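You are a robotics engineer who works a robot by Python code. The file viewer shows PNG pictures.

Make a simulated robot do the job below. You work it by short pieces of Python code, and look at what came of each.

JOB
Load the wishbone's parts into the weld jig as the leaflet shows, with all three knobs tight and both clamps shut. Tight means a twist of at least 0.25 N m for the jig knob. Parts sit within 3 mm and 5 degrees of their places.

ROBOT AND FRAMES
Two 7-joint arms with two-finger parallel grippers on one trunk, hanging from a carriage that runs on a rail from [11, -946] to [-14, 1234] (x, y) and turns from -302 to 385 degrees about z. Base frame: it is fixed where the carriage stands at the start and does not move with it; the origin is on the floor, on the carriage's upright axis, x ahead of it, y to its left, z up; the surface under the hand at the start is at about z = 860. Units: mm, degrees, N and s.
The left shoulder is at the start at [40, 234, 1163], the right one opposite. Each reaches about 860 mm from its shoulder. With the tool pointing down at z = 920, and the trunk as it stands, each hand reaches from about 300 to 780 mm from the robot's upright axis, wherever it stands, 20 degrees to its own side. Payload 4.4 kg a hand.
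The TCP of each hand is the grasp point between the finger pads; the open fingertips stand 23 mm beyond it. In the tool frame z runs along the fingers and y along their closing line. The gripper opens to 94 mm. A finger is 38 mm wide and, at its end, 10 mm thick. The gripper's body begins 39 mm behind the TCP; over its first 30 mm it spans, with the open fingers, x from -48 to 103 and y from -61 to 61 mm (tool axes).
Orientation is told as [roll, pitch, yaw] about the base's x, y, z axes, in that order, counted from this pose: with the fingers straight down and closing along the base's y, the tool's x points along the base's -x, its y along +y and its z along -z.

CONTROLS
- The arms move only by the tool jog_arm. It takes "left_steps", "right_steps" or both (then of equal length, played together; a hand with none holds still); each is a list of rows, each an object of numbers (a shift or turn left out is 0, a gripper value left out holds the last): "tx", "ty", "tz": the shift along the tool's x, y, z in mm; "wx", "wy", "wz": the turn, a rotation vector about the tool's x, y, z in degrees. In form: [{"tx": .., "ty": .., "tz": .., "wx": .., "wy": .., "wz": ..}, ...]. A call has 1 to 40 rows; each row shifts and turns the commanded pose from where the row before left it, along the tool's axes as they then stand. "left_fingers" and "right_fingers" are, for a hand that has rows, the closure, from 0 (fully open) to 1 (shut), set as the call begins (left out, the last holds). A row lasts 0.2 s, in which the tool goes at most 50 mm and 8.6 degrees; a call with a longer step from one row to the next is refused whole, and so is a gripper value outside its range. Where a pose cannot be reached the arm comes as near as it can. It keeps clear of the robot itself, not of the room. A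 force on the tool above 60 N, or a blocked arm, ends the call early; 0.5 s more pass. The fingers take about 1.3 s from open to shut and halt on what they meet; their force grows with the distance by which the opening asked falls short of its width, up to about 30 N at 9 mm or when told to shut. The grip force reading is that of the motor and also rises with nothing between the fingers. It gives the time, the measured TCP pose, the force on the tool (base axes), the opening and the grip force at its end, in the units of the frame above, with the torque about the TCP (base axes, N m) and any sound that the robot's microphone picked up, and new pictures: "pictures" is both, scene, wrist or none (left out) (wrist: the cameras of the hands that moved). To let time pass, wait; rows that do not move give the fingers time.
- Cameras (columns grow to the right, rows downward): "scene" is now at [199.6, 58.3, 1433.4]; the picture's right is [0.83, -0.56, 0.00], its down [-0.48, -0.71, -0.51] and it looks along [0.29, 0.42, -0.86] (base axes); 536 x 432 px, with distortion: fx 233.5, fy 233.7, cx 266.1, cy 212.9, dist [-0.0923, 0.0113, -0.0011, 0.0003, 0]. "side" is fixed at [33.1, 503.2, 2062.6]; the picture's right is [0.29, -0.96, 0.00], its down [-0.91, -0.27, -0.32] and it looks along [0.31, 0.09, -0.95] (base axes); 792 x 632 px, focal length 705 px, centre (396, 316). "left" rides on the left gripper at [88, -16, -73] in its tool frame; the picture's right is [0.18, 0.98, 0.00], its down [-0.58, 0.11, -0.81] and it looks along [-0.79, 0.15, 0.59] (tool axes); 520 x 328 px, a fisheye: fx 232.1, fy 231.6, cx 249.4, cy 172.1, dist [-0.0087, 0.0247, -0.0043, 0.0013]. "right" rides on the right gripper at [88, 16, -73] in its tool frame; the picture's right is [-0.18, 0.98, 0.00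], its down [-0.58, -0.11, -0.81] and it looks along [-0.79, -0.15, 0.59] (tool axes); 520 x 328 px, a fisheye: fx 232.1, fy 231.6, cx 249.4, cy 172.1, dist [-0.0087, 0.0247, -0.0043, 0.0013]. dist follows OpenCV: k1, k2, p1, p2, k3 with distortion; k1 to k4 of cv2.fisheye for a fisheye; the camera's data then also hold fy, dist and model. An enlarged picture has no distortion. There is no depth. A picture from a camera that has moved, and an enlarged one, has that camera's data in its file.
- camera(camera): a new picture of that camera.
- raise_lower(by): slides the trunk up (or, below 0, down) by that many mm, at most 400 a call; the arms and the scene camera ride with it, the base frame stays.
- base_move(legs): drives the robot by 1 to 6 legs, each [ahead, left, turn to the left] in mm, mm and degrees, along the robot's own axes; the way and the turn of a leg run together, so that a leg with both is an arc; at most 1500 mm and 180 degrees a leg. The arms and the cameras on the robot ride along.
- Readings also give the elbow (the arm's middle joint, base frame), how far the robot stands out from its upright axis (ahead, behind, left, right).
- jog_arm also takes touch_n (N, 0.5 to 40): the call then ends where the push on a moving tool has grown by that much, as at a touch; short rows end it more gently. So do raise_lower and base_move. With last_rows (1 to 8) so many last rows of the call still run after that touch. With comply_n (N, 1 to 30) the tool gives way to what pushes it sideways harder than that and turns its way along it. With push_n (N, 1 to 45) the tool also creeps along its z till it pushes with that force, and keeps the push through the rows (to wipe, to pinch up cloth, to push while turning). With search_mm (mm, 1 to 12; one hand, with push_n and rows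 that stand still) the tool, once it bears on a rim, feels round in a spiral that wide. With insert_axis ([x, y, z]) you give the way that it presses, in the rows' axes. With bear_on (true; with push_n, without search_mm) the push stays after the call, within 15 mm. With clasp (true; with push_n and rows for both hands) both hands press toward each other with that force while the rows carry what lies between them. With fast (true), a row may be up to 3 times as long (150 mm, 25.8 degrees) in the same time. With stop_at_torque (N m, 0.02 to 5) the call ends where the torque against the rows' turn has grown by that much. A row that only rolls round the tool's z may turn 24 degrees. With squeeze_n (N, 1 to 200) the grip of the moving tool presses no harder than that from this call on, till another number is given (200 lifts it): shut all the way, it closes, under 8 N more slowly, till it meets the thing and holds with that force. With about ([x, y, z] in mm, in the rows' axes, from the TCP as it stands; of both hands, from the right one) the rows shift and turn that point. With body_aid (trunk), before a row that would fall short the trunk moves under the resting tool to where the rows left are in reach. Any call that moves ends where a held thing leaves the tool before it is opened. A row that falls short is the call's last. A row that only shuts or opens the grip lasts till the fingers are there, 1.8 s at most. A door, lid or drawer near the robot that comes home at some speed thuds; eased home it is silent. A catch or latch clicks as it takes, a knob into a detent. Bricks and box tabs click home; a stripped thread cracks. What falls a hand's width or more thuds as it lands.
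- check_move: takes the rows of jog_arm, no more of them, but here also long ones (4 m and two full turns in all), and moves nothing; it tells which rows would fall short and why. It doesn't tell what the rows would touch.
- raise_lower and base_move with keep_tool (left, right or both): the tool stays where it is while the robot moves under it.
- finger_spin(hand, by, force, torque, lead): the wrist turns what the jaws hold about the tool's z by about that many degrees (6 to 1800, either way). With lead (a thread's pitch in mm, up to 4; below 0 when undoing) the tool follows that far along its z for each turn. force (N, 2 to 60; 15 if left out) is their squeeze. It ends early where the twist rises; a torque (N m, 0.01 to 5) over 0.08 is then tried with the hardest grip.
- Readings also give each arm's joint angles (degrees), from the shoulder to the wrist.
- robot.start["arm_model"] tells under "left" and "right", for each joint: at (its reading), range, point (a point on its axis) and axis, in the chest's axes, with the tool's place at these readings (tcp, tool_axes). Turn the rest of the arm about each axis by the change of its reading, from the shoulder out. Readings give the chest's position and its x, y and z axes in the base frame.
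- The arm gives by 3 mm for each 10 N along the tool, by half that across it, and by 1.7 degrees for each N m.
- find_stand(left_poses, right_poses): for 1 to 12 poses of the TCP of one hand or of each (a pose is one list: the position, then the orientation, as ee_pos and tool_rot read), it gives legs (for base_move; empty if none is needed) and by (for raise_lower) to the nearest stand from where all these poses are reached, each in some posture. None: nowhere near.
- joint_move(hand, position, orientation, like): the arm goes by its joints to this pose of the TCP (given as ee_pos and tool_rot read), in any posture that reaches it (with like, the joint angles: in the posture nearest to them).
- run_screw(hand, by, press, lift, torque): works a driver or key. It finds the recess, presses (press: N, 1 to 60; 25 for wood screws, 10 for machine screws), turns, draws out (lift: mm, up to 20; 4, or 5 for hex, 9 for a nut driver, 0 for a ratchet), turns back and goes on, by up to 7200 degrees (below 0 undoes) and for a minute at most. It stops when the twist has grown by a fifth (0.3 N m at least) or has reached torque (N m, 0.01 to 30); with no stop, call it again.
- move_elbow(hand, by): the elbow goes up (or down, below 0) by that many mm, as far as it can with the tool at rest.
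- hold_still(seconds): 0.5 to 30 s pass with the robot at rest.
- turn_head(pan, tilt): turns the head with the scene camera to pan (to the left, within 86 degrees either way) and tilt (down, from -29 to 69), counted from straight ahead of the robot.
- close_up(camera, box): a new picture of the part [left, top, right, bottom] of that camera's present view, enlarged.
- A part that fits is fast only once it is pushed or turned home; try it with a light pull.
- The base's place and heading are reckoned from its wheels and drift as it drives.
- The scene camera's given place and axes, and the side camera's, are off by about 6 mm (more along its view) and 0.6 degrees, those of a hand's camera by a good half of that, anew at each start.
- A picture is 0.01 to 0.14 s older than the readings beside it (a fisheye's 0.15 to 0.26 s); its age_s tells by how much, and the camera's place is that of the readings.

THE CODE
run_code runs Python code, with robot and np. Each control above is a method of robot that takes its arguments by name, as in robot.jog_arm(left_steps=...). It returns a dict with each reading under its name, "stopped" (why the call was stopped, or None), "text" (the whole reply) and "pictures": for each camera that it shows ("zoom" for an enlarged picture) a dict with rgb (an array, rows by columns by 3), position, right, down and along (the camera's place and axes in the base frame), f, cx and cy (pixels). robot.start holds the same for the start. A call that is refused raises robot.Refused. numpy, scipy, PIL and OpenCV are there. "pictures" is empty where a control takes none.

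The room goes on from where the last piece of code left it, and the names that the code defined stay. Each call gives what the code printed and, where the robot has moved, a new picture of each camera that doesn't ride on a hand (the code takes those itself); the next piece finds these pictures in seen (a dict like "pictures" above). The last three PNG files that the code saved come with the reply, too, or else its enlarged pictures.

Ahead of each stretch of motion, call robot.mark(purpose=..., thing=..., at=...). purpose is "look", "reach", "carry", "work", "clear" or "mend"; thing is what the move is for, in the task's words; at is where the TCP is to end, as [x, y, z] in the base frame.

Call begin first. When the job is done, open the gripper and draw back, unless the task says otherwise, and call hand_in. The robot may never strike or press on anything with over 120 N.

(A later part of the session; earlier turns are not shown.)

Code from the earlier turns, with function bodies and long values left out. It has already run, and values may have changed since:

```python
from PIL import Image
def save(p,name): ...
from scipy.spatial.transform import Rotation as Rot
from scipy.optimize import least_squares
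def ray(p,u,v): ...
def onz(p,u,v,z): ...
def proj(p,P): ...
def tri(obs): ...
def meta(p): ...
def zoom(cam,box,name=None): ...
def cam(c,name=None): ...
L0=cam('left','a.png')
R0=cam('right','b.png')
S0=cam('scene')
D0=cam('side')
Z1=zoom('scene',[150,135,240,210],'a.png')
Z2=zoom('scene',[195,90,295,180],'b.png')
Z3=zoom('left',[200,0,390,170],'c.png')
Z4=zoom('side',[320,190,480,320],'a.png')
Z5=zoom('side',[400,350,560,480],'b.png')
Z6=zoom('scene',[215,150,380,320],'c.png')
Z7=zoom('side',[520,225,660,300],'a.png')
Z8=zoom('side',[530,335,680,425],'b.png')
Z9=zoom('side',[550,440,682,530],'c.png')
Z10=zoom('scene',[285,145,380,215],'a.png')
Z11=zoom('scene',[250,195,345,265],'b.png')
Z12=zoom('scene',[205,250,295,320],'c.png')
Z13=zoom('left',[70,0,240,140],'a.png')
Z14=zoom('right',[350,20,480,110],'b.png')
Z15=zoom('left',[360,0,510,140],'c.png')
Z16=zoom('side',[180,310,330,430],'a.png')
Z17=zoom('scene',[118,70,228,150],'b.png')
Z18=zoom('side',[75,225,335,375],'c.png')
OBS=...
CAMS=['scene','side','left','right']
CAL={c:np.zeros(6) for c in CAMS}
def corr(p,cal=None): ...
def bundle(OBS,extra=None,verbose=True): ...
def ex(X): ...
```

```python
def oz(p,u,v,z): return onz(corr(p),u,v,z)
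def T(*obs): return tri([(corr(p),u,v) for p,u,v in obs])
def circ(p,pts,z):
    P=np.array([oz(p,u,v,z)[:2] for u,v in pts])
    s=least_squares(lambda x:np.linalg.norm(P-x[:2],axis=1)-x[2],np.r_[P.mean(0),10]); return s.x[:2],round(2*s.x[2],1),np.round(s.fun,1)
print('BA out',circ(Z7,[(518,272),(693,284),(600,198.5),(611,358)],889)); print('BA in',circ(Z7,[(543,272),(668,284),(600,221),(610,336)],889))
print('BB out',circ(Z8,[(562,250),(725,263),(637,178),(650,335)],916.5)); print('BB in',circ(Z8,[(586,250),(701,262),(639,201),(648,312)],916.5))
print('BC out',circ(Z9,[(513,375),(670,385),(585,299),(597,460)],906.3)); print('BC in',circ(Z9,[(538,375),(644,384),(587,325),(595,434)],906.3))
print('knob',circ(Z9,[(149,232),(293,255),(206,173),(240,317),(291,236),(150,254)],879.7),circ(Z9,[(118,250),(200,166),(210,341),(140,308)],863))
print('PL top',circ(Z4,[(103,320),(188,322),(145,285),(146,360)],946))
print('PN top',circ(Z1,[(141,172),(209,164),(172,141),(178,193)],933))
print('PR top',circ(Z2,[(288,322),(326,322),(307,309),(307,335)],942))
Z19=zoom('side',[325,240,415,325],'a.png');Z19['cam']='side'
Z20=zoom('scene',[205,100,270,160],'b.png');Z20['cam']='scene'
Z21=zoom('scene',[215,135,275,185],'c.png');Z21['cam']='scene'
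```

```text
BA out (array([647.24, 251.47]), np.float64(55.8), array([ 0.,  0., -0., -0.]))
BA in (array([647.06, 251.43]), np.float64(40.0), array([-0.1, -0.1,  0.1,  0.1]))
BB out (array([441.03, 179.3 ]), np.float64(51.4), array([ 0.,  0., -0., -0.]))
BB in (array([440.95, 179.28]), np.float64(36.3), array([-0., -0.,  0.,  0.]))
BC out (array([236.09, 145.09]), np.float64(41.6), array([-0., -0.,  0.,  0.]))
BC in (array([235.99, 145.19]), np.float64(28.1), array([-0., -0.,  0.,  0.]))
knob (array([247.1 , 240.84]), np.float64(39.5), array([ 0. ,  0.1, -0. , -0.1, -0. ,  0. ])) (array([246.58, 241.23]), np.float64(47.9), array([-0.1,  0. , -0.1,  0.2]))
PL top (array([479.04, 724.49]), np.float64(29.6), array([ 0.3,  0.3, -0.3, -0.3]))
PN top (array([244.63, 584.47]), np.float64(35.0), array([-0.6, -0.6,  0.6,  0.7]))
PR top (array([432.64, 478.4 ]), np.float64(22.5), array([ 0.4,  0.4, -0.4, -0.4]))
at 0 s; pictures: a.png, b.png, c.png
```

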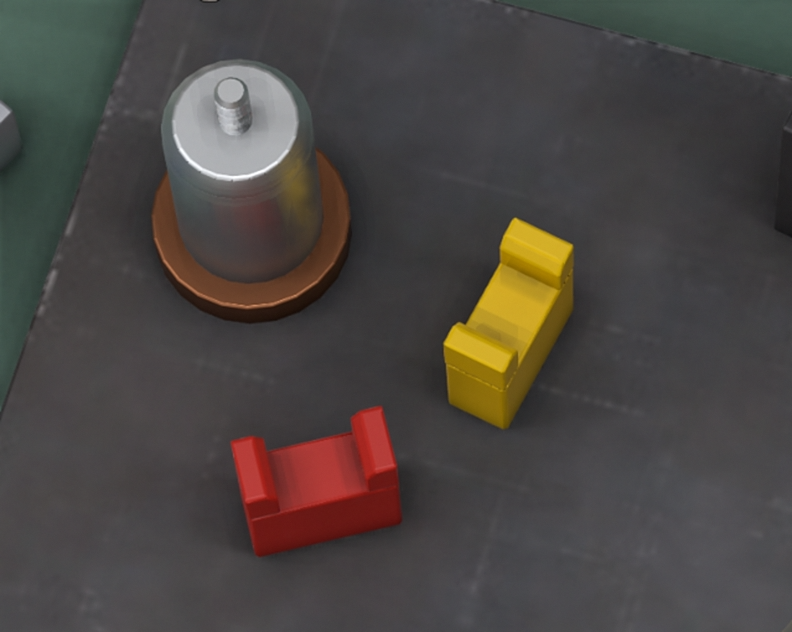

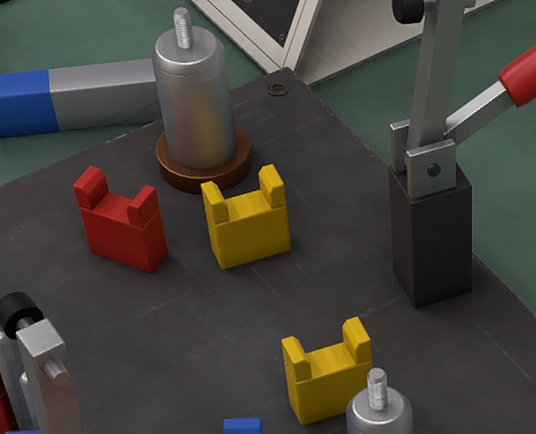

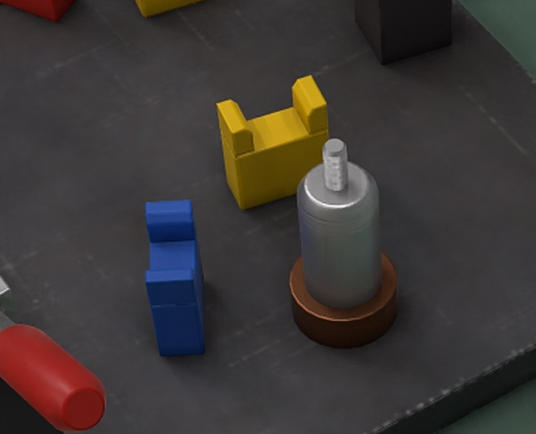

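```python
print('c1 armtop',T((Z4,581,172),(Z2,352,41)))
print('c1 handle tip',T((Z4,667,56),(Z2,457,66),(Z3,161,491)))
print('c1 handle start',T((Z4,612,175),(Z2,398,109),(Z3,177,453)))
print('c1 pivot',T((Z4,587,316),(Z20,433,170)))
print('c1 pad',T((Z4,556,224),(Z2,320,55)))
print('c1 block', [oz(Z4,*q,879.2) for q in [(499,393),(565,420)]],[oz(Z20,*q,879.2) for q in [(418,306),(471,292),(396,277)]], T((Z4,570,357),(Z20,409,201)))
print('c2 armtop',T((Z1,328,76),(Z5,358,128),(Z3,113,140)))
print('c2 handle tip',T((Z1,436,276),(Z5,555,230),(Z13,398,138)))
print('c2 handle start',T((Z1,392,236),(Z3,72,80)))
print('c2 pivot',T((Z5,268,222),(Z1,337,218)))
print('c2 pad',T((Z5,290,116),(Z3,161,146)))
print('c2 block',[oz(Z5,*q,879.2) for q in [(219,265),(303,289)]],[oz(Z1,*q,879.2) for q in [(384,343),(430,320)]])
print('PL stud top',T((Z19,231,92),(Z20,181,12)),'base',T((Z19,236,123),(Z20,185,44)))
print('pins',T((Z3,271,151),(Z1,315,107)),T((Z3,312,161),(Z1,293,73),(Z15,70,360)))
# cradle bottoms
print('redA',[oz(Z19,*q,879.2) for q in [(256,554),(401,522)]],[oz(Z20,*q,879.2) for q in [(91,251),(154,271),(167,255)]])
print('yelA',[oz(Z19,*q,879.2) for q in [(449,402),(506,428),(573,313)]],[oz(Z20,*q,879.2) for q in [(213,252),(222,269),(290,250)]])
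print('yelB',[oz(Z21,*q,879.2) for q in [(228,184),(243,209)]])
print('blueB',[oz(Z21,*q,879.2) for q in [(159,355),(204,353)]])
print('cradle floor',T((Z19,277,510),(Z20,129,226)),T((Z19,236,441),(Z20,90,167)))
```

```text
c1 armtop (array([ 538.13,  585.46, 1030.35]), array([0.7, 0.7]))
c1 handle tip (array([609.05, 571.99, 994.05]), array([0.9, 1. , 1.1]))
c1 handle start (array([568.47, 579.56, 974.46]), array([0.6, 0.5, 0.9]))
c1 pivot (array([522.31, 574.24, 954.53]), array([0.1, 0.1]))
c1 pad (array([ 517.8 ,  588.71, 1027.34]), array([1.6, 1.6]))
c1 block [array([516.05, 602.16, 879.2 ]), array([512.63, 575.59, 879.2 ])] [array([513.29, 576.59, 879.2 ]), array([539.89, 570.4 , 879.2 ]), array([515.23, 599.43, 879.2 ])] (array([510.86, 576.64, 941.58]), array([0.3, 0.3]))
c2 armtop (array([ 304.68,  469.15, 1053.56]), array([0.9, 0.5, 0.5]))
c2 handle tip (array([305.42, 399.6 , 997.38]), array([0.2, 0.6, 0.4]))
c2 handle start (array([304.43, 446.33, 976.7 ]), array([0.2, 0.2]))
c2 pivot (array([292.29, 486.55, 957.41]), array([0.5, 0.5]))
c2 pad (array([ 304.38,  490.12, 1048.66]), array([0.2, 0.2]))
c2 block [array([290.35, 497.79, 879.2 ]), array([290.55, 467.38, 879.2 ])] [array([291.07, 468.41, 879.2 ]), array([317.62, 468.17, 879.2 ])]
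PL stud top (array([478.82, 724.35, 963.29]), array([0., 0.])) base (array([478.08, 724.03, 947.3 ]), array([0., 0.]))
pins (array([319.83, 572.12, 943.35]), array([0.9, 0.9])) (array([320.46, 599.87, 943.89]), array([0.4, 0.5, 0.4]))
redA [array([399.78, 698.42, 879.2 ]), array([417.44, 667.57, 879.2 ])] [array([399.78, 698.71, 879.2 ]), array([418.94, 668.81, 879.2 ]), array([429.64, 675.32, 879.2 ])]
yelA [array([450.09, 665.59, 879.2 ]), array([447.62, 650.44, 879.2 ]), array([480.78, 643.51, 879.2 ])] [array([449.56, 664.61, 879.2 ]), array([447.32, 651.55, 879.2 ]), array([481.92, 644.72, 879.2 ])]
yelB [array([429.35, 554.72, 879.2 ]), array([427.57, 540.75, 879.2 ])]
blueB [array([367.3 , 497.46, 879.2 ]), array([380.99, 489.4 , 879.2 ])]
cradle floor (array([415.52, 695.79, 885.44]), array([5.4, 5.4])) (array([411.92, 704.8 , 919.4 ]), array([0.6, 0.6]))
at 0 s; pictures: none, as the robot has not moved
```

```python
print('red',T((Z18,197,136),(Z17,277,70)),T((Z18,185,163),(Z17,259,76)),T((Z18,535,226),(Z17,379,189)),T((Z18,527,256),(Z17,359,194)))
print('yel',T((Z18,31,460),(Z17,50,149)),T((Z18,44,482),(Z17,41,160)),T((Z18,325,265),(Z17,263,143)),T((Z18,340,288),(Z17,255,151)))
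print('blue',T((Z18,527,357),(Z17,308,243)),T((Z18,551,376),(Z17,308,257)),oz(Z18,718,160,879),oz(Z18,740,179,879))
print('leaflet',oz(D0,128,185,859),oz(D0,335,232,859),T((D0,352,77),(S0,272,26)))
RP=[[647,251,886,0,0,0],[245,585,930,0,0,0],[441,179,905,0,0,0],[478,724,935,0,0,30],[236,145,895,0,0,0],[433,479,930,0,0,45],[613,390,884,0,0,0],[247,241,884,0,0,0],[245,585,1020,0,0,0]]
LP=[[290,1050,895,0,0,40],[450,1000,895,0,0,-90],[420,830,885,0,0,40],[250,890,890,0,0,-50],[456,602,935,0,0,-100],[360,655,935,0,0,30],[340,532,935,0,0,-30],[330,585,960,0,0,-90]]
for a,b in [(RP,None),(None,LP),(RP,LP)]:
    kw={}
    if a: kw['right_poses']=a
    if b: kw['left_poses']=b
    try:
        r=robot.find_stand(**kw); print(r['text'])
    except Exception as e: print(e)
```

```text
red (array([ 418.9 , 1107.  ,  897.66]), array([0., 0.])) (array([ 400.99, 1106.96,  897.46]), array([0.3, 0.3])) (array([423.45, 894.92, 893.04]), array([0.1, 0.1])) (array([403.98, 891.51, 896.93]), array([0.8, 0.8]))
yel (array([ 207.88, 1123.68,  884.85]), array([0., 0.])) (array([ 197.24, 1110.57,  885.51]), array([0.7, 0.7])) (array([ 363.98, 1001.84,  899.  ]), array([0.5, 0.5])) (array([352.15, 986.1 , 903.69]), array([0.8, 0.8]))
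blue (array([347.48, 873.34, 884.69]), array([0.2, 0.2])) (array([340.34, 855.74, 885.21]), array([0.2, 0.2])) [500.18 808.8  879.  ] [492.14 792.07 879.  ]
leaflet [ 534.66 1195.81  859.  ] [553.87 781.25 859.  ] (array([ 703.63,  779.38, 1125.33]), array([1.2, 1.2]))
legs: [[-4.3, 385.9, 0.0], [0.0, 0.0, 60.0]]
by: 200.0
legs: [[-4.3, 385.9, 0.0]]
by: 0.0
legs: [[-6.9, 610.9, 0.0]]
by: 100.0
at 0 s; pictures: scene, side
```

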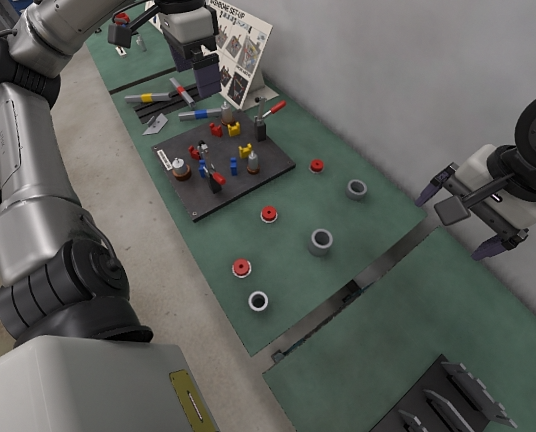

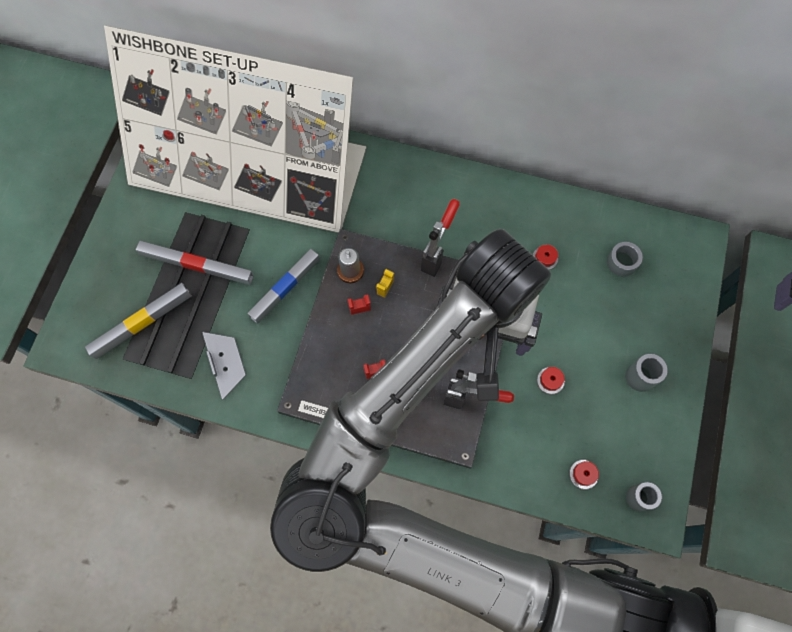

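```python
G1=zoom('scene',[405,95,536,270],'a.png');G1['cam']='scene'
G2=zoom('scene',[100,0,250,110],'b.png');G2['cam']='scene'
G3=zoom('side',[430,215,580,420],'c.png');G3['cam']='side'
```

```text
at 0 s; pictures: a.png, b.png, c.png
```

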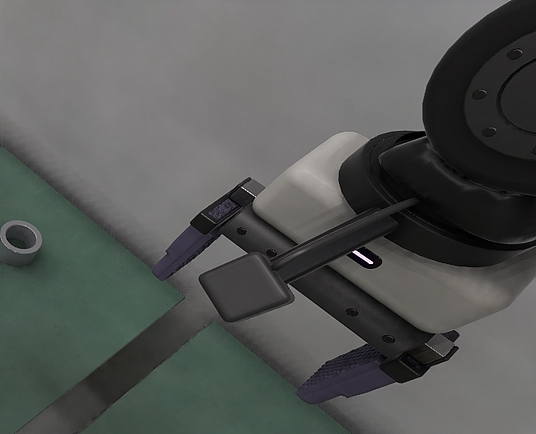

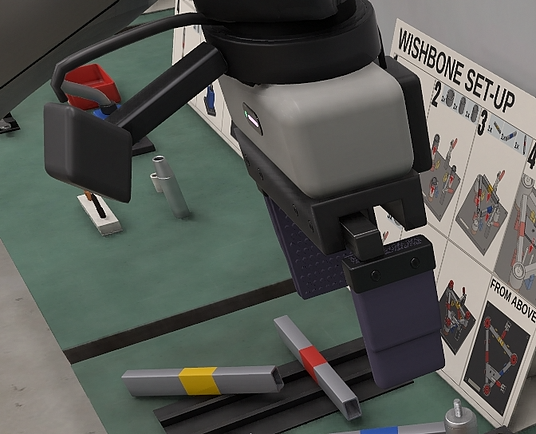

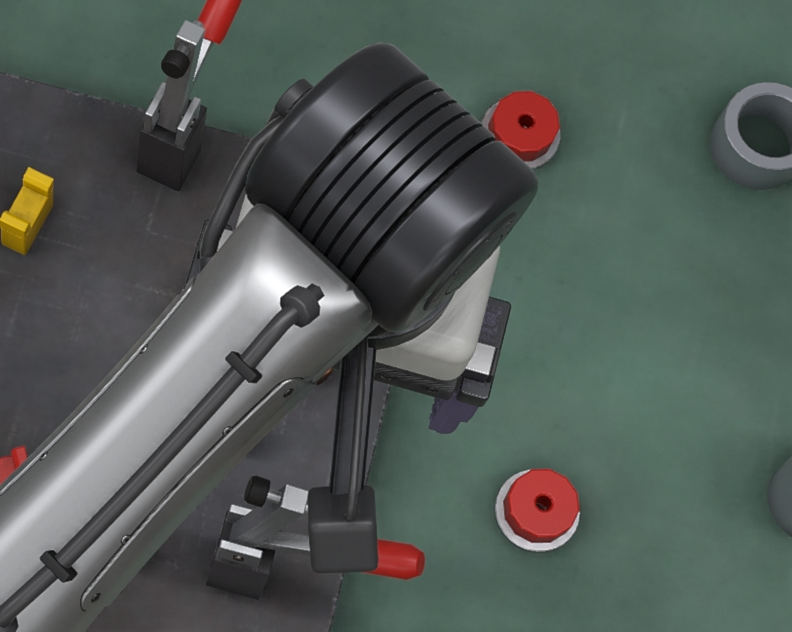

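```python
tcp=np.array(robot.start['left_ee_pos'])
def ony(p,u,v,y,ax=1):
    p=corr(p); r=ray(p,u,v); o=p['position']; return o+r*(y-o[ax])/r[ax]
for q in [(324,255),(426,224),(262,193)]: print('rail bottom',oz(G2,*q,tcp[2]+39)-tcp)
for q in [(311,203),(420,173),(324,255),(426,224),(430,168),(420,78),(300,125),(400,100)]: print('y=-58',q,ony(G2,*q,tcp[1]-58)-tcp)
for q in [(378,392),(444,371)]: print('tips',oz(G2,*q,tcp[2]-23)-tcp)
print(T((G2,311,203),(G3,461,379))[0]-tcp, T((G2,420,173),(G3,487,296))[0]-tcp)
# finger tips in hand cameras
ZL=zoom('left',[130,70,370,230],'a.png');ZL['cam']='left'
ZR=zoom('right',[130,70,370,230],'b.png');ZR['cam']='right'
print(meta(ZL))
```

```text
rail bottom [-28.13 -47.56  39.  ]
rail bottom [ 24.   -47.51  39.  ]
rail bottom [-29.49  26.19  39.  ]
y=-58 (311, 203) [-30.31 -58.    63.42]
y=-58 (420, 173) [ 20.79 -58.    63.24]
y=-58 (324, 255) [-31.03 -58.    43.77]
y=-58 (426, 224) [ 19.6  -58.    43.79]
y=-58 (430, 168) [ 25.89 -58.    64.01]
y=-58 (420, 78) [ 27.59 -58.    94.01]
y=-58 (300, 125) [-26.06 -58.    88.72]
y=-58 (400, 100) [ 17.33 -58.    88.83]
tips [-23.52 -59.24 -23.  ]
tips [ 14.13 -61.96 -23.  ]
[-26.51 -50.06  60.69] [ 16.73 -53.86  59.92]
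{'position': array([ 243.1,  461.1, 1294.4]), 'right': array([-0.18,  0.98,  0.  ]), 'down': array([0.58, 0.11, 0.81]), 'along': array([ 0.79,  0.15, -0.59]), 'f': 423.6, 'cx': 258.2, 'cy': 311.0, 'age_s': 0.203, 'cam': 'left'}
at 0 s; pictures: a.png, b.png
```

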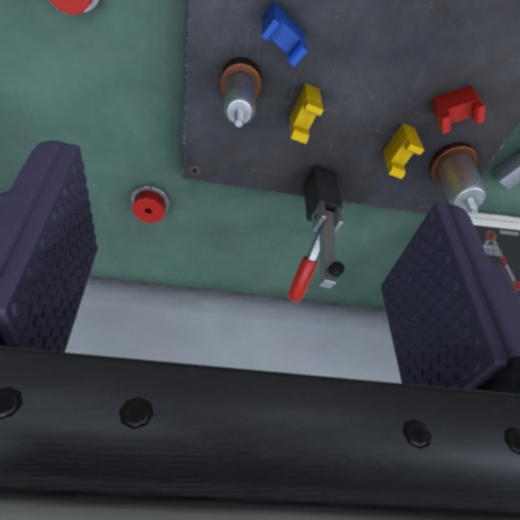

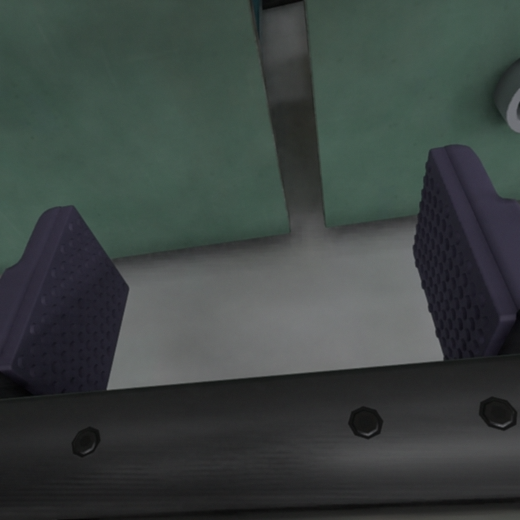

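```python
AM=robot.start['arm_model']
R_DOWN=np.diag([-1.,1,-1])
def Rtool(rpy): return Rot.from_euler('xyz',rpy,degrees=True).as_matrix()@R_DOWN
def rpy_of(R): return Rot.from_matrix(R@R_DOWN.T).as_euler('xyz',degrees=True)
def fk(h,q,full=False):
    m=AM[h]; Rm=np.eye(3); t=np.zeros(3); pts=[]
    for i in range(7):
        a=np.array(m['axis'][i]); a=a/np.linalg.norm(a); p=np.array(m['point'][i])
        pts.append(Rm@p+t)
        Ri=Rot.from_rotvec(a*np.radians(q[i]-m['at'][i])).as_matrix()
        t=t+Rm@(p-Ri@p); Rm=Rm@Ri
    P=Rm@np.array(m['tcp'])+t; Rr=Rm@np.array(m['tool_axes']).T
    return (P,Rr,pts) if full else (P,Rr)
def ik(h,P,R,chest,q0=None):
    m=AM[h]; lo,hi=np.array(m['range']).T; mid=(lo+hi)/2; half=(hi-lo)/2
    q0=np.clip(np.array(m['at']) if q0 is None else q0,lo+1,hi-1)
    def f(q):
        p,r=fk(h,q); return np.r_[p-(np.array(P)-chest),200*Rot.from_matrix(r@R.T).as_rotvec(),1.0*((q-mid)/half)**3]
    s=least_squares(f,q0,bounds=(lo,hi)); p,r,pts=fk(h,s.x,True)
    return s.x,np.linalg.norm(s.fun[:6]),pts[3]+chest
for ch in [np.array([-7,610,1263.])]:
    print(ch)
    for p in RP+[[245,585,1100,0,0,45],[245,585,930,0,0,45],[245,585,930,0,0,90],[478,724,1100,0,0,45],[647,251,1000,0,0,0]]:
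        q,e,el=ik('right',p[:3],Rtool(p[3:]),ch); print('R',p,q.round(),round(e,1),el.round())
    for p in [[280,1055,895,0,0,-38],[456,602,935,0,0,-100],[456,602,935,0,0,80],[412,1000,895,0,0,91],[412,1000,895,0,0,-89],[360,655,935,0,0,31],[360,655,935,0,0,-149],[420,830,885,0,0,-23],[355,522,935,0,0,-29],[245,905,890,0,0,-53],[245,905,890,0,0,127],[340,586,960,0,0,-90],[340,586,960,0,0,90]]:
        q,e,el=ik('left',p[:3],Rtool(p[3:]),ch); print('L',p,q.round(),round(e,1),el.round())
```

```text
[  -7.  610. 1263.]
R [647, 251, 886, 0, 0, 0] [ 66.  33. -79.  49.  76. -76.  16.] 0.0 [ 337.  195. 1136.]
R [245, 585, 930, 0, 0, 0] [  70.   18. -108.  132.   60.  -86.  118.] 0.0 [ 373.  287. 1131.]
R [441, 179, 905, 0, 0, 0] [ 53.  69. -76. 101.  73. -73.  33.] 0.0 [ 167.   36. 1173.]
R [478, 724, 935, 0, 0, 30] [ 74.  -1. -97.  77.  76. -81.  50.] 0.0 [ 392.  415. 1158.]
R [236, 145, 895, 0, 0, 0] [  8.  97. -57. 127.  62. -49.  44.] 0.0 [  48.    1. 1282.]
R [433, 479, 930, 0, 0, 45] [ 73.  37. -97. 112.  70. -79.  32.] 0.0 [ 335.  176. 1165.]
R [613, 390, 884, 0, 0, 0] [ 67.  30. -86.  67.  74. -76.  38.] 0.0 [ 349.  218. 1133.]
R [247, 241, 884, 0, 0, 0] [ 18.  82. -61. 134.  52. -67.  58.] 0.0 [  71.    8. 1193.]
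R [245, 585, 1020, 0, 0, 0] [  88.   16. -106.  139.   76.  -81.  125.] 0.0 [ 401.  304. 1242.]
R [245, 585, 1100, 0, 0, 45] [ 103.   16. -101.  141.   93.  -75.   79.] 0.0 [ 393.  305. 1343.]
R [245, 585, 930, 0, 0, 45] [  73.   17. -110.  132.   61.  -83.   75.] 0.0 [ 380.  292. 1146.]
R [245, 585, 930, 0, 0, 90] [  73.   17. -111.  132.   61.  -83.   30.] 0.0 [ 381.  293. 1148.]
R [478, 724, 1100, 0, 0, 45] [ 96.  -0. -97.  83.  97. -83.  38.] 0.0 [ 406.  407. 1296.]
R [647, 251, 1000, 0, 0, 0] [ 80.  40. -88.  61.  85. -82.  22.] 0.0 [ 336.  160. 1209.]
L [280, 1055, 895, 0, 0, -38] [ 13.  89. -53. 124.  64. -59.   4.] 0.0 [  59. 1218. 1235.]
L [456, 602, 935, 0, 0, -100] [-66. 147.  45. 123.  87. -33. -15.] 171.1 [ 340. 1030. 1375.]
L [456, 602, 935, 0, 0, 80] [-66. 147.  45. 123.  87. -33. 165.] 171.1 [ 340. 1030. 1375.]
L [412, 1000, 895, 0, 0, 91] [ 43.  68. -67. 109.  67. -76. 131.] 0.0 [ 155. 1181. 1149.]
L [412, 1000, 895, 0, 0, -89] [ 51.  69. -77. 109.  69. -73. -47.] 0.0 [ 164. 1183. 1165.]
L [360, 655, 935, 0, 0, 31] [-66. 147.  41. 133.  78. -36. 127.] 122.6 [ 340. 1031. 1374.]
L [360, 655, 935, 0, 0, -149] [-66. 147.  41. 133.  78. -36. -53.] 122.6 [ 340. 1031. 1374.]
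L [420, 830, 885, 0, 0, -23] [ 61.  49. -90. 112.  64. -77.  43.] 0.0 [ 268. 1107. 1133.]
L [355, 522, 935, 0, 0, -29] [-66. 147.  48. 134.  81. -32.  70.] 219.6 [ 340. 1029. 1377.]
L [245, 905, 890, 0, 0, -53] [ 34.  72. -77. 139.  47. -77.  17.] 0.0 [ 119. 1191. 1147.]
L [245, 905, 890, 0, 0, 127] [ -17.   40.   -9.  139.   36. -108.  164.] 0.0 [ -21. 1080.  975.]
L [340, 586, 960, 0, 0, -90] [-66. 147.  48. 135.  81. -37.   9.] 158.3 [ 340. 1029. 1377.]
L [340, 586, 960, 0, 0, 90] [-66. 147.  48. 132.  94. -36. 172.] 161.4 [ 340. 1029. 1377.]
at 0 s; pictures: none, as the robot has not moved
```

```python
QS=np.array([70,20,-100,110,65,-80,60.])
for ch in [np.array([-7,610,1263.]),np.array([-7,610,1213.])]:
    print(ch)
    for p in [[280,1055,895,0,0,-38],[456,602,935,0,0,-100],[456,602,935,0,0,80],[412,1000,895,0,0,91],[412,1000,895,0,0,-89],[360,655,935,0,0,31],[360,655,935,0,0,-149],[420,830,885,0,0,-23],[355,522,935,0,0,-29],[355,522,935,0,-20,-29],[355,522,1100,0,0,-29],[245,905,890,0,0,-53],[245,905,890,0,0,37],[340,586,960,0,0,0],[340,586,960,0,0,-90],[340,586,960,0,0,90],[478,724,960,0,0,0],[245,585,960,0,0,0]]:
        q,e,el=ik('left',p[:3],Rtool(p[3:]),ch,QS); print('L',p,q.round(),round(e,1),el.round())
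```

```text
[  -7.  610. 1263.]
L [280, 1055, 895, 0, 0, -38] [ 13.  89. -53. 124.  64. -59.   4.] 0.0 [  59. 1218. 1235.]
L [456, 602, 935, 0, 0, -100] [ 76.  15. -99.  96.  75. -79. -17.] 0.0 [ 390.  914. 1168.]
L [456, 602, 935, 0, 0, 80] [ 66.  16. -87.  96.  67. -89. 160.] 0.0 [ 371.  917. 1116.]
L [412, 1000, 895, 0, 0, 91] [ 43.  68. -67. 109.  67. -76. 131.] 0.0 [ 155. 1181. 1149.]
L [412, 1000, 895, 0, 0, -89] [ 51.  69. -77. 109.  69. -73. -47.] 0.0 [ 164. 1183. 1165.]
L [360, 655, 935, 0, 0, 31] [ 72.  26. -99. 119.  67. -83. 127.] 0.0 [ 365.  978. 1147.]
L [360, 655, 935, 0, 0, -149] [  75.   25. -103.  119.   68.  -80.  -52.] 0.0 [ 372.  974. 1166.]
L [420, 830, 885, 0, 0, -23] [ 61.  49. -90. 112.  64. -77.  43.] 0.0 [ 268. 1107. 1133.]
L [355, 522, 935, 0, 0, -29] [  75.    4. -103.  103.   72.  -81.   73.] 0.0 [ 394.  841. 1159.]
L [355, 522, 935, 0, -20, -29] [  69.    8. -101.  113.   46.  -83.   81.] 0.0 [ 381.  865. 1123.]
L [355, 522, 1100, 0, 0, -29] [100.   4. -99. 110.  96. -79.  75.] 0.0 [ 404.  840. 1321.]
L [245, 905, 890, 0, 0, -53] [ 34.  72. -77. 139.  47. -77.  17.] 0.0 [ 119. 1191. 1147.]
L [245, 905, 890, 0, 0, 37] [ 29.  72. -72. 139.  47. -78. 106.] 0.0 [ 112. 1191. 1140.]
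L [340, 586, 960, 0, 0, 0] [  79.   13. -104.  116.   73.  -81.  105.] 0.0 [ 396.  902. 1185.]
L [340, 586, 960, 0, 0, -90] [  80.   13. -105.  116.   73.  -79.   16.] 0.0 [ 397.  901. 1190.]
L [340, 586, 960, 0, 0, 90] [  41.   11.  -66.  116.   47. -115.  172.] 10.3 [288. 887. 990.]
L [478, 724, 960, 0, 0, 0] [ 78.  33. -97. 104.  77. -79.  73.] 0.0 [ 357. 1020. 1190.]
L [245, 585, 960, 0, 0, 0] [  77.    9. -107.  128.   68.  -84.  123.] 0.0 [ 395.  872. 1167.]
[  -7.  610. 1213.]
L [280, 1055, 895, 0, 0, -38] [ 10.  95. -44. 129.  70. -61.   4.] 0.0 [  53. 1219. 1226.]
L [456, 602, 935, 0, 0, -100] [  83.   16. -100.  100.   81.  -79.  -15.] 0.0 [ 398.  917. 1162.]
L [456, 602, 935, 0, 0, 80] [ 77.  17. -93. 100.  77. -86. 164.] 0.0 [ 391.  921. 1128.]
L [412, 1000, 895, 0, 0, 91] [ 53.  71. -73. 113.  72. -78. 133.] 0.0 [ 157. 1190. 1133.]
L [412, 1000, 895, 0, 0, -89] [ 59.  72. -79. 113.  73. -76. -46.] 0.0 [ 160. 1191. 1142.]
L [360, 655, 935, 0, 0, 31] [  81.   25. -101.  122.   75.  -82.  130.] 0.0 [ 379.  977. 1151.]
L [360, 655, 935, 0, 0, -149] [  83.   25. -104.  122.   76.  -79.  -50.] 0.0 [ 382.  974. 1165.]
L [420, 830, 885, 0, 0, -23] [ 69.  51. -93. 117.  69. -79.  45.] 0.0 [ 276. 1115. 1119.]
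L [355, 522, 935, 0, 0, -29] [  83.    4. -102.  107.   79.  -80.   75.] 0.0 [ 405.  839. 1160.]
L [355, 522, 935, 0, -20, -29] [  79.    7. -102.  117.   54.  -81.   86.] 0.0 [ 400.  859. 1135.]
L [355, 522, 1100, 0, 0, -29] [106.   4. -97. 109. 103. -80.  74.] 0.0 [ 395.  843. 1312.]
L [245, 905, 890, 0, 0, -53] [ 39.  75. -74. 144.  56. -81.  17.] 5.5 [ 119. 1198. 1119.]
L [245, 905, 890, 0, 0, 37] [ 36.  75. -71. 144.  56. -81. 107.] 5.5 [ 117. 1198. 1116.]
L [340, 586, 960, 0, 0, 0] [  87.   13. -103.  119.   81.  -79.  107.] 0.0 [ 404.  900. 1188.]
L [340, 586, 960, 0, 0, -90] [  88.   13. -104.  119.   81.  -79.   17.] 0.0 [ 404.  899. 1192.]
L [340, 586, 960, 0, 0, 90] [  46.   11.  -64.  119.   55. -115.  172.] 29.3 [312. 891. 966.]
L [478, 724, 960, 0, 0, 0] [ 85.  33. -99. 107.  83. -80.  74.] 0.0 [ 362. 1024. 1181.]
L [245, 585, 960, 0, 0, 0] [  86.    7. -105.  132.   77.  -81.  126.] 0.0 [ 407.  863. 1180.]
at 0 s; pictures: none, as the robot has not moved
```

```python
from scipy.spatial.transform import Slerp
ST=dict(robot.start)
LOG=[]
def upd(r):
    for k,v in r.items():
        if k not in('pictures',): ST[k]=v
    return r
def pose(h): return np.array(ST[h+'_ee_pos'],float),Rtool(ST[h+'_tool_rot'])
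def show(h,r=None):
    print(h,'t',ST['t'],'pos',np.array(ST[h+'_ee_pos']),'rot',np.array(ST[h+'_tool_rot']),'F',np.array(ST[h+'_contact_force']),'Tq',np.array(ST[h+'_torque']),'gap',ST[h+'_finger_gap'],'grip',ST[h+'_grasp_force'],'q',np.round(ST[h+'_joint angles']),'| stopped:',ST['stopped'])
    for l in ST['text'].split('\n'):
        if not any(l.startswith(k) for k in ['t:','left_','right_','trunk travel','robot x','stands out','chest','head pan']): print('   >',l)
def path(h,wps,vmax=42,wmax=7.5,rad=40,vend=None,start=None):
    """waypoints (pos, rpy); rounded corners, eased ends; gives list of poses"""
    P0,R0_=start or pose(h)
    Ps=[P0]+[np.array(w[0],float) for w in wps]; Rs=[R0_]+[Rtool(w[1]) if np.ndim(w[1])==1 else w[1] for w in wps]
    n=len(Ps); L=[]
    for i in range(n-1):
        a=np.degrees(np.linalg.norm(Rot.from_matrix(Rs[i].T@Rs[i+1]).as_rotvec()))
        L.append(max(np.linalg.norm(Ps[i+1]-Ps[i]),a*vmax/wmax,1e-3))
    S=np.r_[0,np.cumsum(L)]; sl=Slerp(S,Rot.from_matrix(Rs))
    def lin(s): return np.array([np.interp(s,S,[p[k] for p in Ps]) for k in range(3)])
    def pos(s):
        for i in range(1,n-1):
            r=min(rad,L[i-1]/2,L[i]/2)
            if abs(s-S[i])<r:
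                t=(s-S[i]+r)/(2*r); return (1-t)**2*lin(S[i]-r)+2*t*(1-t)*Ps[i]+t*t*lin(S[i]+r)
        return lin(s)
    tot=S[-1]; acc=vmax/3.0
    for N in range(1,200):
        v=np.array([min(vmax,acc*(i+1),(vend or acc*0.6)+acc*0.7*(N-1-i)) for i in range(N)])
        if v.sum()>=tot: break
    ss=np.cumsum(v)*tot/v.sum(); ss[-1]=tot
    return [(pos(s),sl(min(s,tot)).as_matrix()) for s in ss]
def rows_of(h,poses,start=None):
    P,R=start or pose(h); rows=[]
    for P2,R2 in poses:
        t=R.T@(P2-P); w=np.degrees(Rot.from_matrix(R.T@R2).as_rotvec())
        rows.append(dict(tx=float(t[0]),ty=float(t[1]),tz=float(t[2]),wx=float(w[0]),wy=float(w[1]),wz=float(w[2]))); P,R=P2,R2
    return rows
def plan(h,wps,**k): return rows_of(h,path(h,wps,**k))
def chk(h,rows):
    r=robot.check_move(**{h+'_steps':rows}); print(len(rows),'rows:',r['text']); return r
def jog(h,rows,fingers=None,**k):
    kw={h+'_steps':rows}
    if fingers is not None: kw[h+'_fingers']=fingers
    r=upd(robot.jog_arm(**kw,**k)); show(h); return r
def clos(gap): return float(np.clip(1-gap/94.,0,1))
robot.mark(purpose='reach',thing='the wide bush (drive to the stand at the weld jig)',at=[510,650,1279])
r=upd(robot.turn_head(pan=0,tilt=69))
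r=upd(robot.raise_lower(by=120)); print(r['text'])
r=upd(robot.base_move(legs=[[-6.9,610,0]])); print(r['text'])
```

```text
t: 3.7
left_ee_pos: [330.8, 478.0, 1340.2]
left_tool_rot: [0.0, 0.0, 0.0]
left_contact_force: [-0.6, 1.0, -0.1]
left_torque: [0.01, -0.01, -0.02]
left_finger_gap: 93.8
left_grasp_force: 0.0
left_joint angles: [6.8, 100.8, 23.2, 113.5, 113.3, -112.2, 29.7]
left_elbow: [57.8, 598.9, 1370.3]
right_ee_pos: [516.3, 40.5, 1278.2]
right_tool_rot: [0.0, 0.0, 0.0]
right_contact_force: [-0.2, -0.3, 0.3]
right_torque: [0.02, -0.03, -0.01]
right_finger_gap: 94.0
right_grasp_force: 0.0
right_joint angles: [91.1, 5.1, -64.9, 81.7, 87.3, -115.1, 76.2]
right_elbow: [414.5, -241.0, 1303.6]
trunk travel left (down, up): [-420.0, 350.0]
robot x, y, heading: [1.1, -2.0, -0.2]
stands out: [564.0, 94.0, 675.0, 315.0]
chest position: [0.3, -0.6, 1283.1]
chest axes: [[1.0, 0.0, -0.0002], [0.0, 1.0, -0.0001], [0.0002, 0.0001, 1.0]]
head pan, tilt: [0.0, 68.8]
t: 7.0
left_ee_pos: [315.8, 1094.9, 1341.5]
left_tool_rot: [0.0, 0.0, 0.7]
left_contact_force: [0.2, -0.1, -0.2]
left_torque: [-0.02, -0.01, 0.02]
left_finger_gap: 93.8
left_grasp_force: 0.0
left_joint angles: [6.7, 100.8, 23.2, 113.4, 113.4, -112.2, 29.7]
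left_elbow: [45.4, 1211.9, 1369.0]
right_ee_pos: [507.4, 658.9, 1278.1]
right_tool_rot: [-0.1, 0.1, 0.8]
right_contact_force: [0.4, 0.3, -0.4]
right_torque: [-0.01, -0.04, 0.03]
right_finger_gap: 94.0
right_grasp_force: 0.1
right_joint angles: [91.2, 5.1, -64.9, 81.6, 87.3, -115.2, 76.2]
right_elbow: [410.8, 379.7, 1305.0]
trunk travel left (down, up): [-421.0, 349.0]
robot x, y, heading: [-10.2, 614.9, 0.5]
stands out: [563.0, 94.0, 676.0, 313.0]
chest position: [-7.2, 613.5, 1283.2]
chest axes: [[0.9999, 0.0133, -0.0009], [-0.0133, 0.9999, 0.0011], [0.0009, -0.0011, 1.0]]
head pan, tilt: [0.0, 68.8]
at 7 s; pictures: scene, side
```

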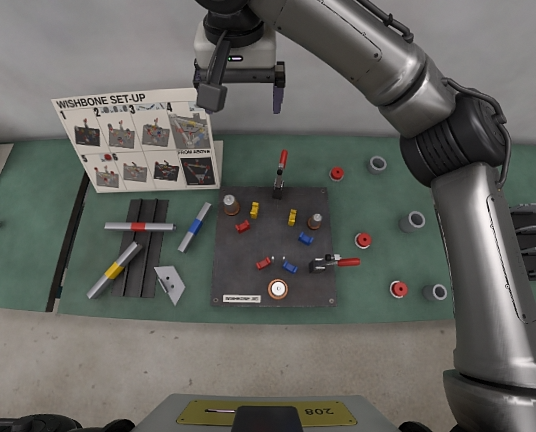

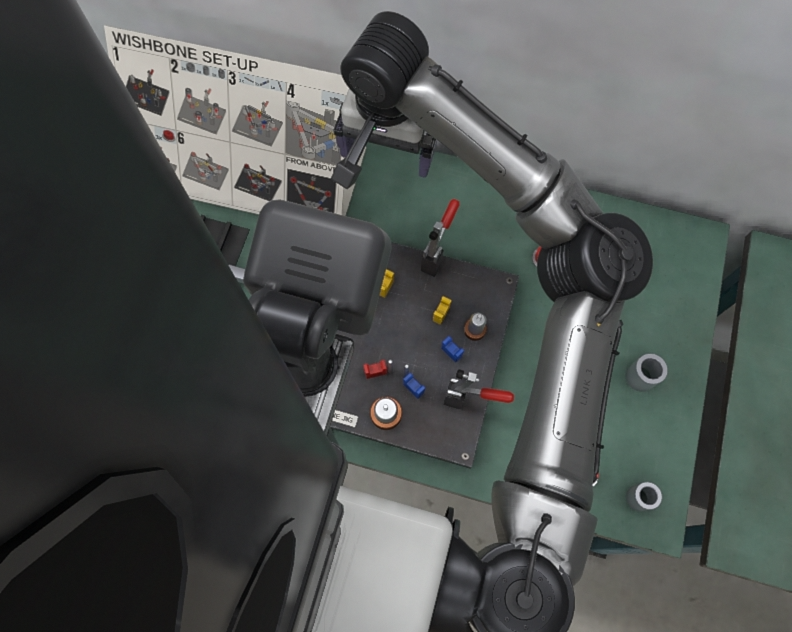

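```python
FRAME=1
def zoom(c,box,name=None):
    p=robot.close_up(camera=c,box=box)['pictures']['zoom']; p['cam']=c; p['frame']=0 if c=='side' else FRAME
    if name: save(p,name)
    return p
def cam(c,name=None):
    p=robot.camera(camera=c)['pictures'][c]; p['cam']=c; p['frame']=0 if c=='side' else FRAME
    if name: save(p,name)
    return p
def big(p,name,k=2,box=None):
    im=Image.fromarray(p['rgb'])
    if box: im=im.crop(box)
    im.resize((im.width*k,im.height*k),Image.BICUBIC).save(name)
S1=cam('scene'); print(meta(S1))
Y1=zoom('scene',[208,238,298,310]); Y2=zoom('scene',[275,238,365,310]); Y3=zoom('side',[360,290,492,440],'c.png')
big(Y1,'a.png');big(Y2,'b.png')
```

```text
{'position': array([ 209.9,  615.7, 1543. ]), 'right': array([ 0.01, -1.  , -0.  ]), 'down': array([-0.93, -0.01, -0.36]), 'along': array([ 0.36,  0.01, -0.93]), 'f': 233.5, 'cx': 266.1, 'cy': 212.9, 'fy': 233.7, 'dist': array([-0.09,  0.01, -0.  ,  0.  ,  0.  ]), 'model': 'radial', 'age_s': 0.115, 'cam': 'scene', 'frame': 1}
at 7 s; pictures: c.png, a.png, b.png
```

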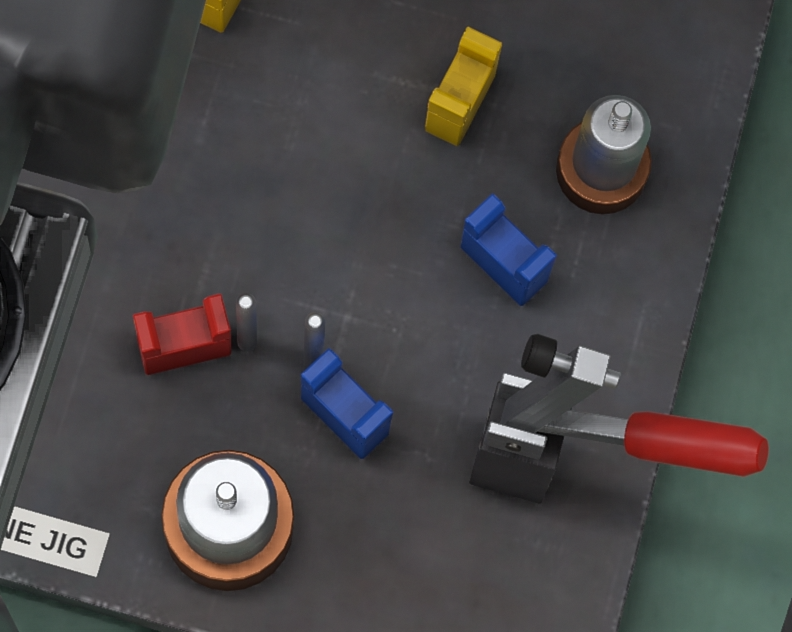

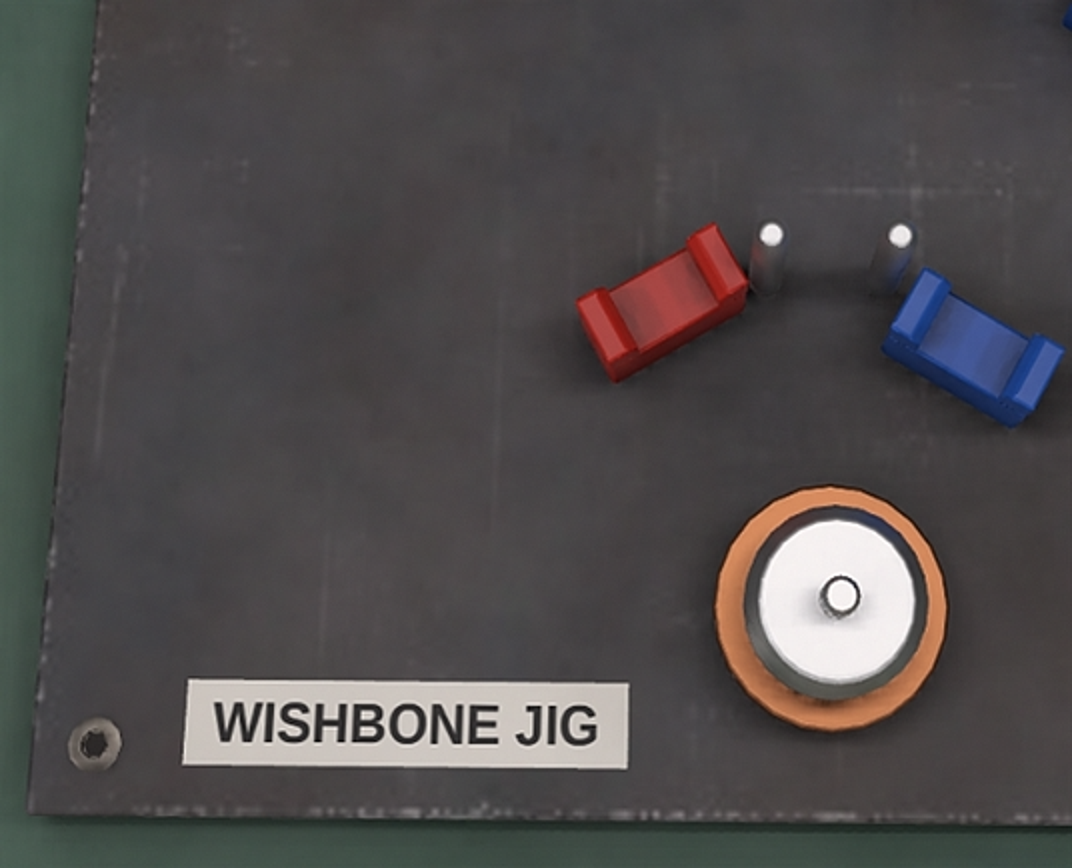

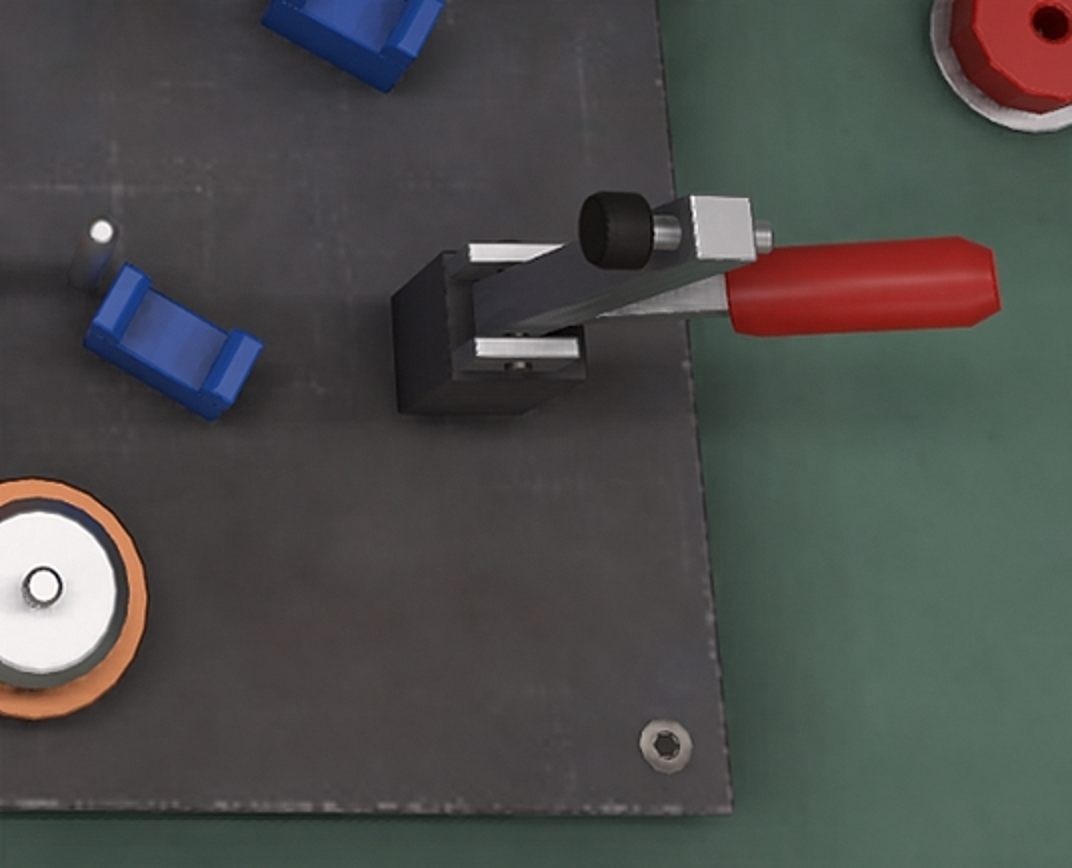

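```python
Y4=zoom('scene',[210,165,300,237]); Y5=zoom('scene',[262,145,372,235]); Y6=zoom('side',[410,260,542,365],'c.png')
big(Y4,'a.png');big(Y5,'b.png')
```

```text
at 7 s; pictures: c.png, a.png, b.png
```

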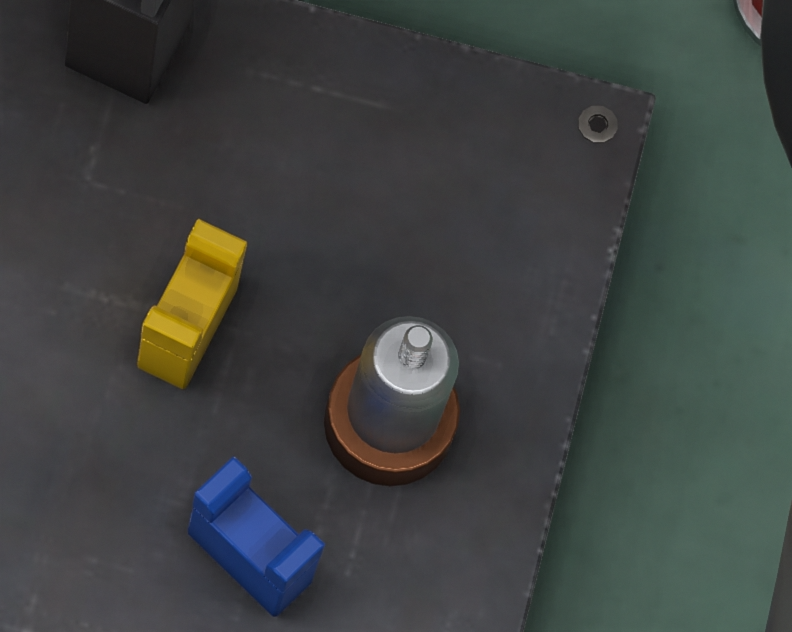

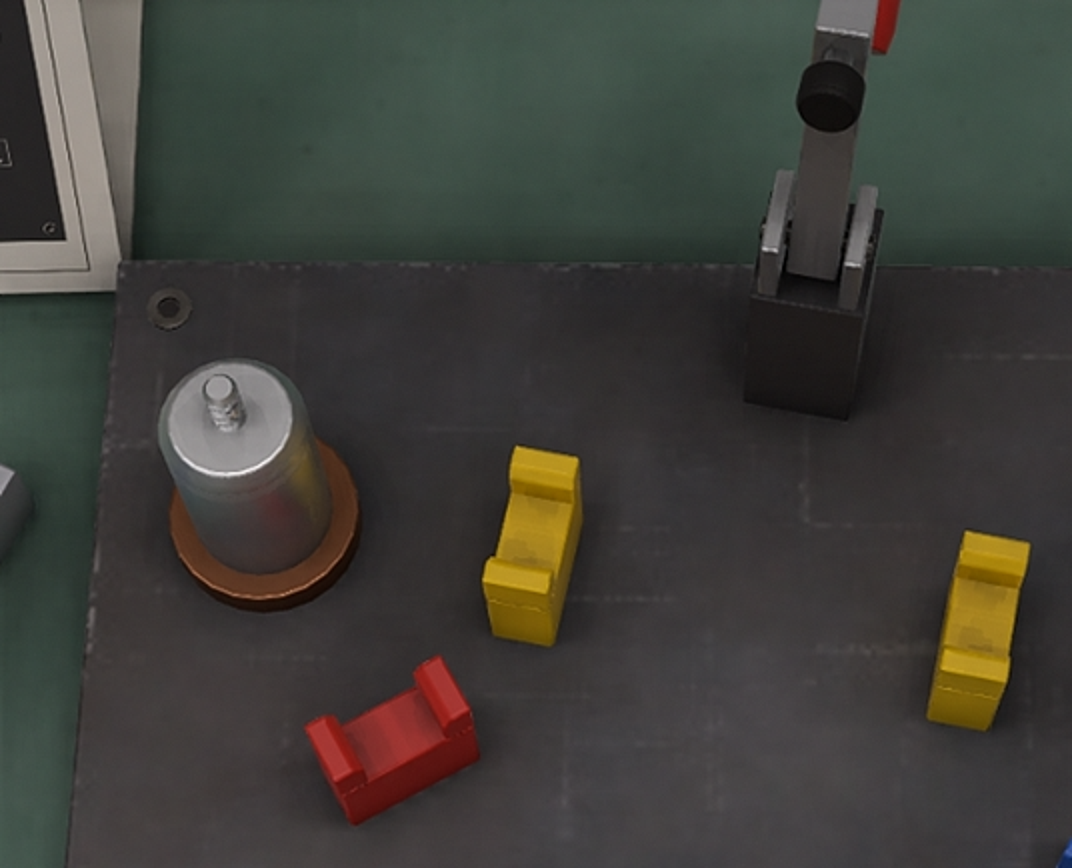

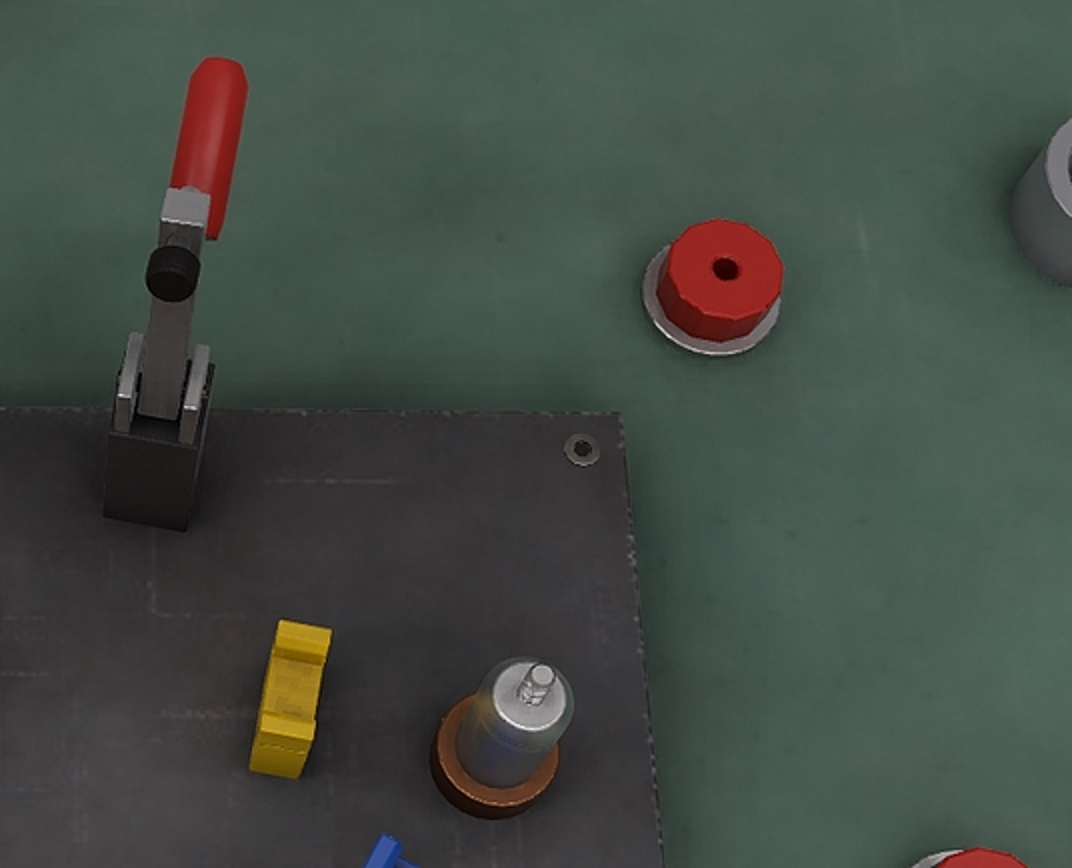

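```python
Y7=zoom('scene',[315,140,405,212]); Y8=zoom('scene',[345,195,435,267]); Y9=zoom('scene',[370,250,460,322])
big(Y7,'a.png');big(Y8,'b.png');big(Y9,'c.png')
```

```text
at 7 s; pictures: a.png, b.png, c.png
```

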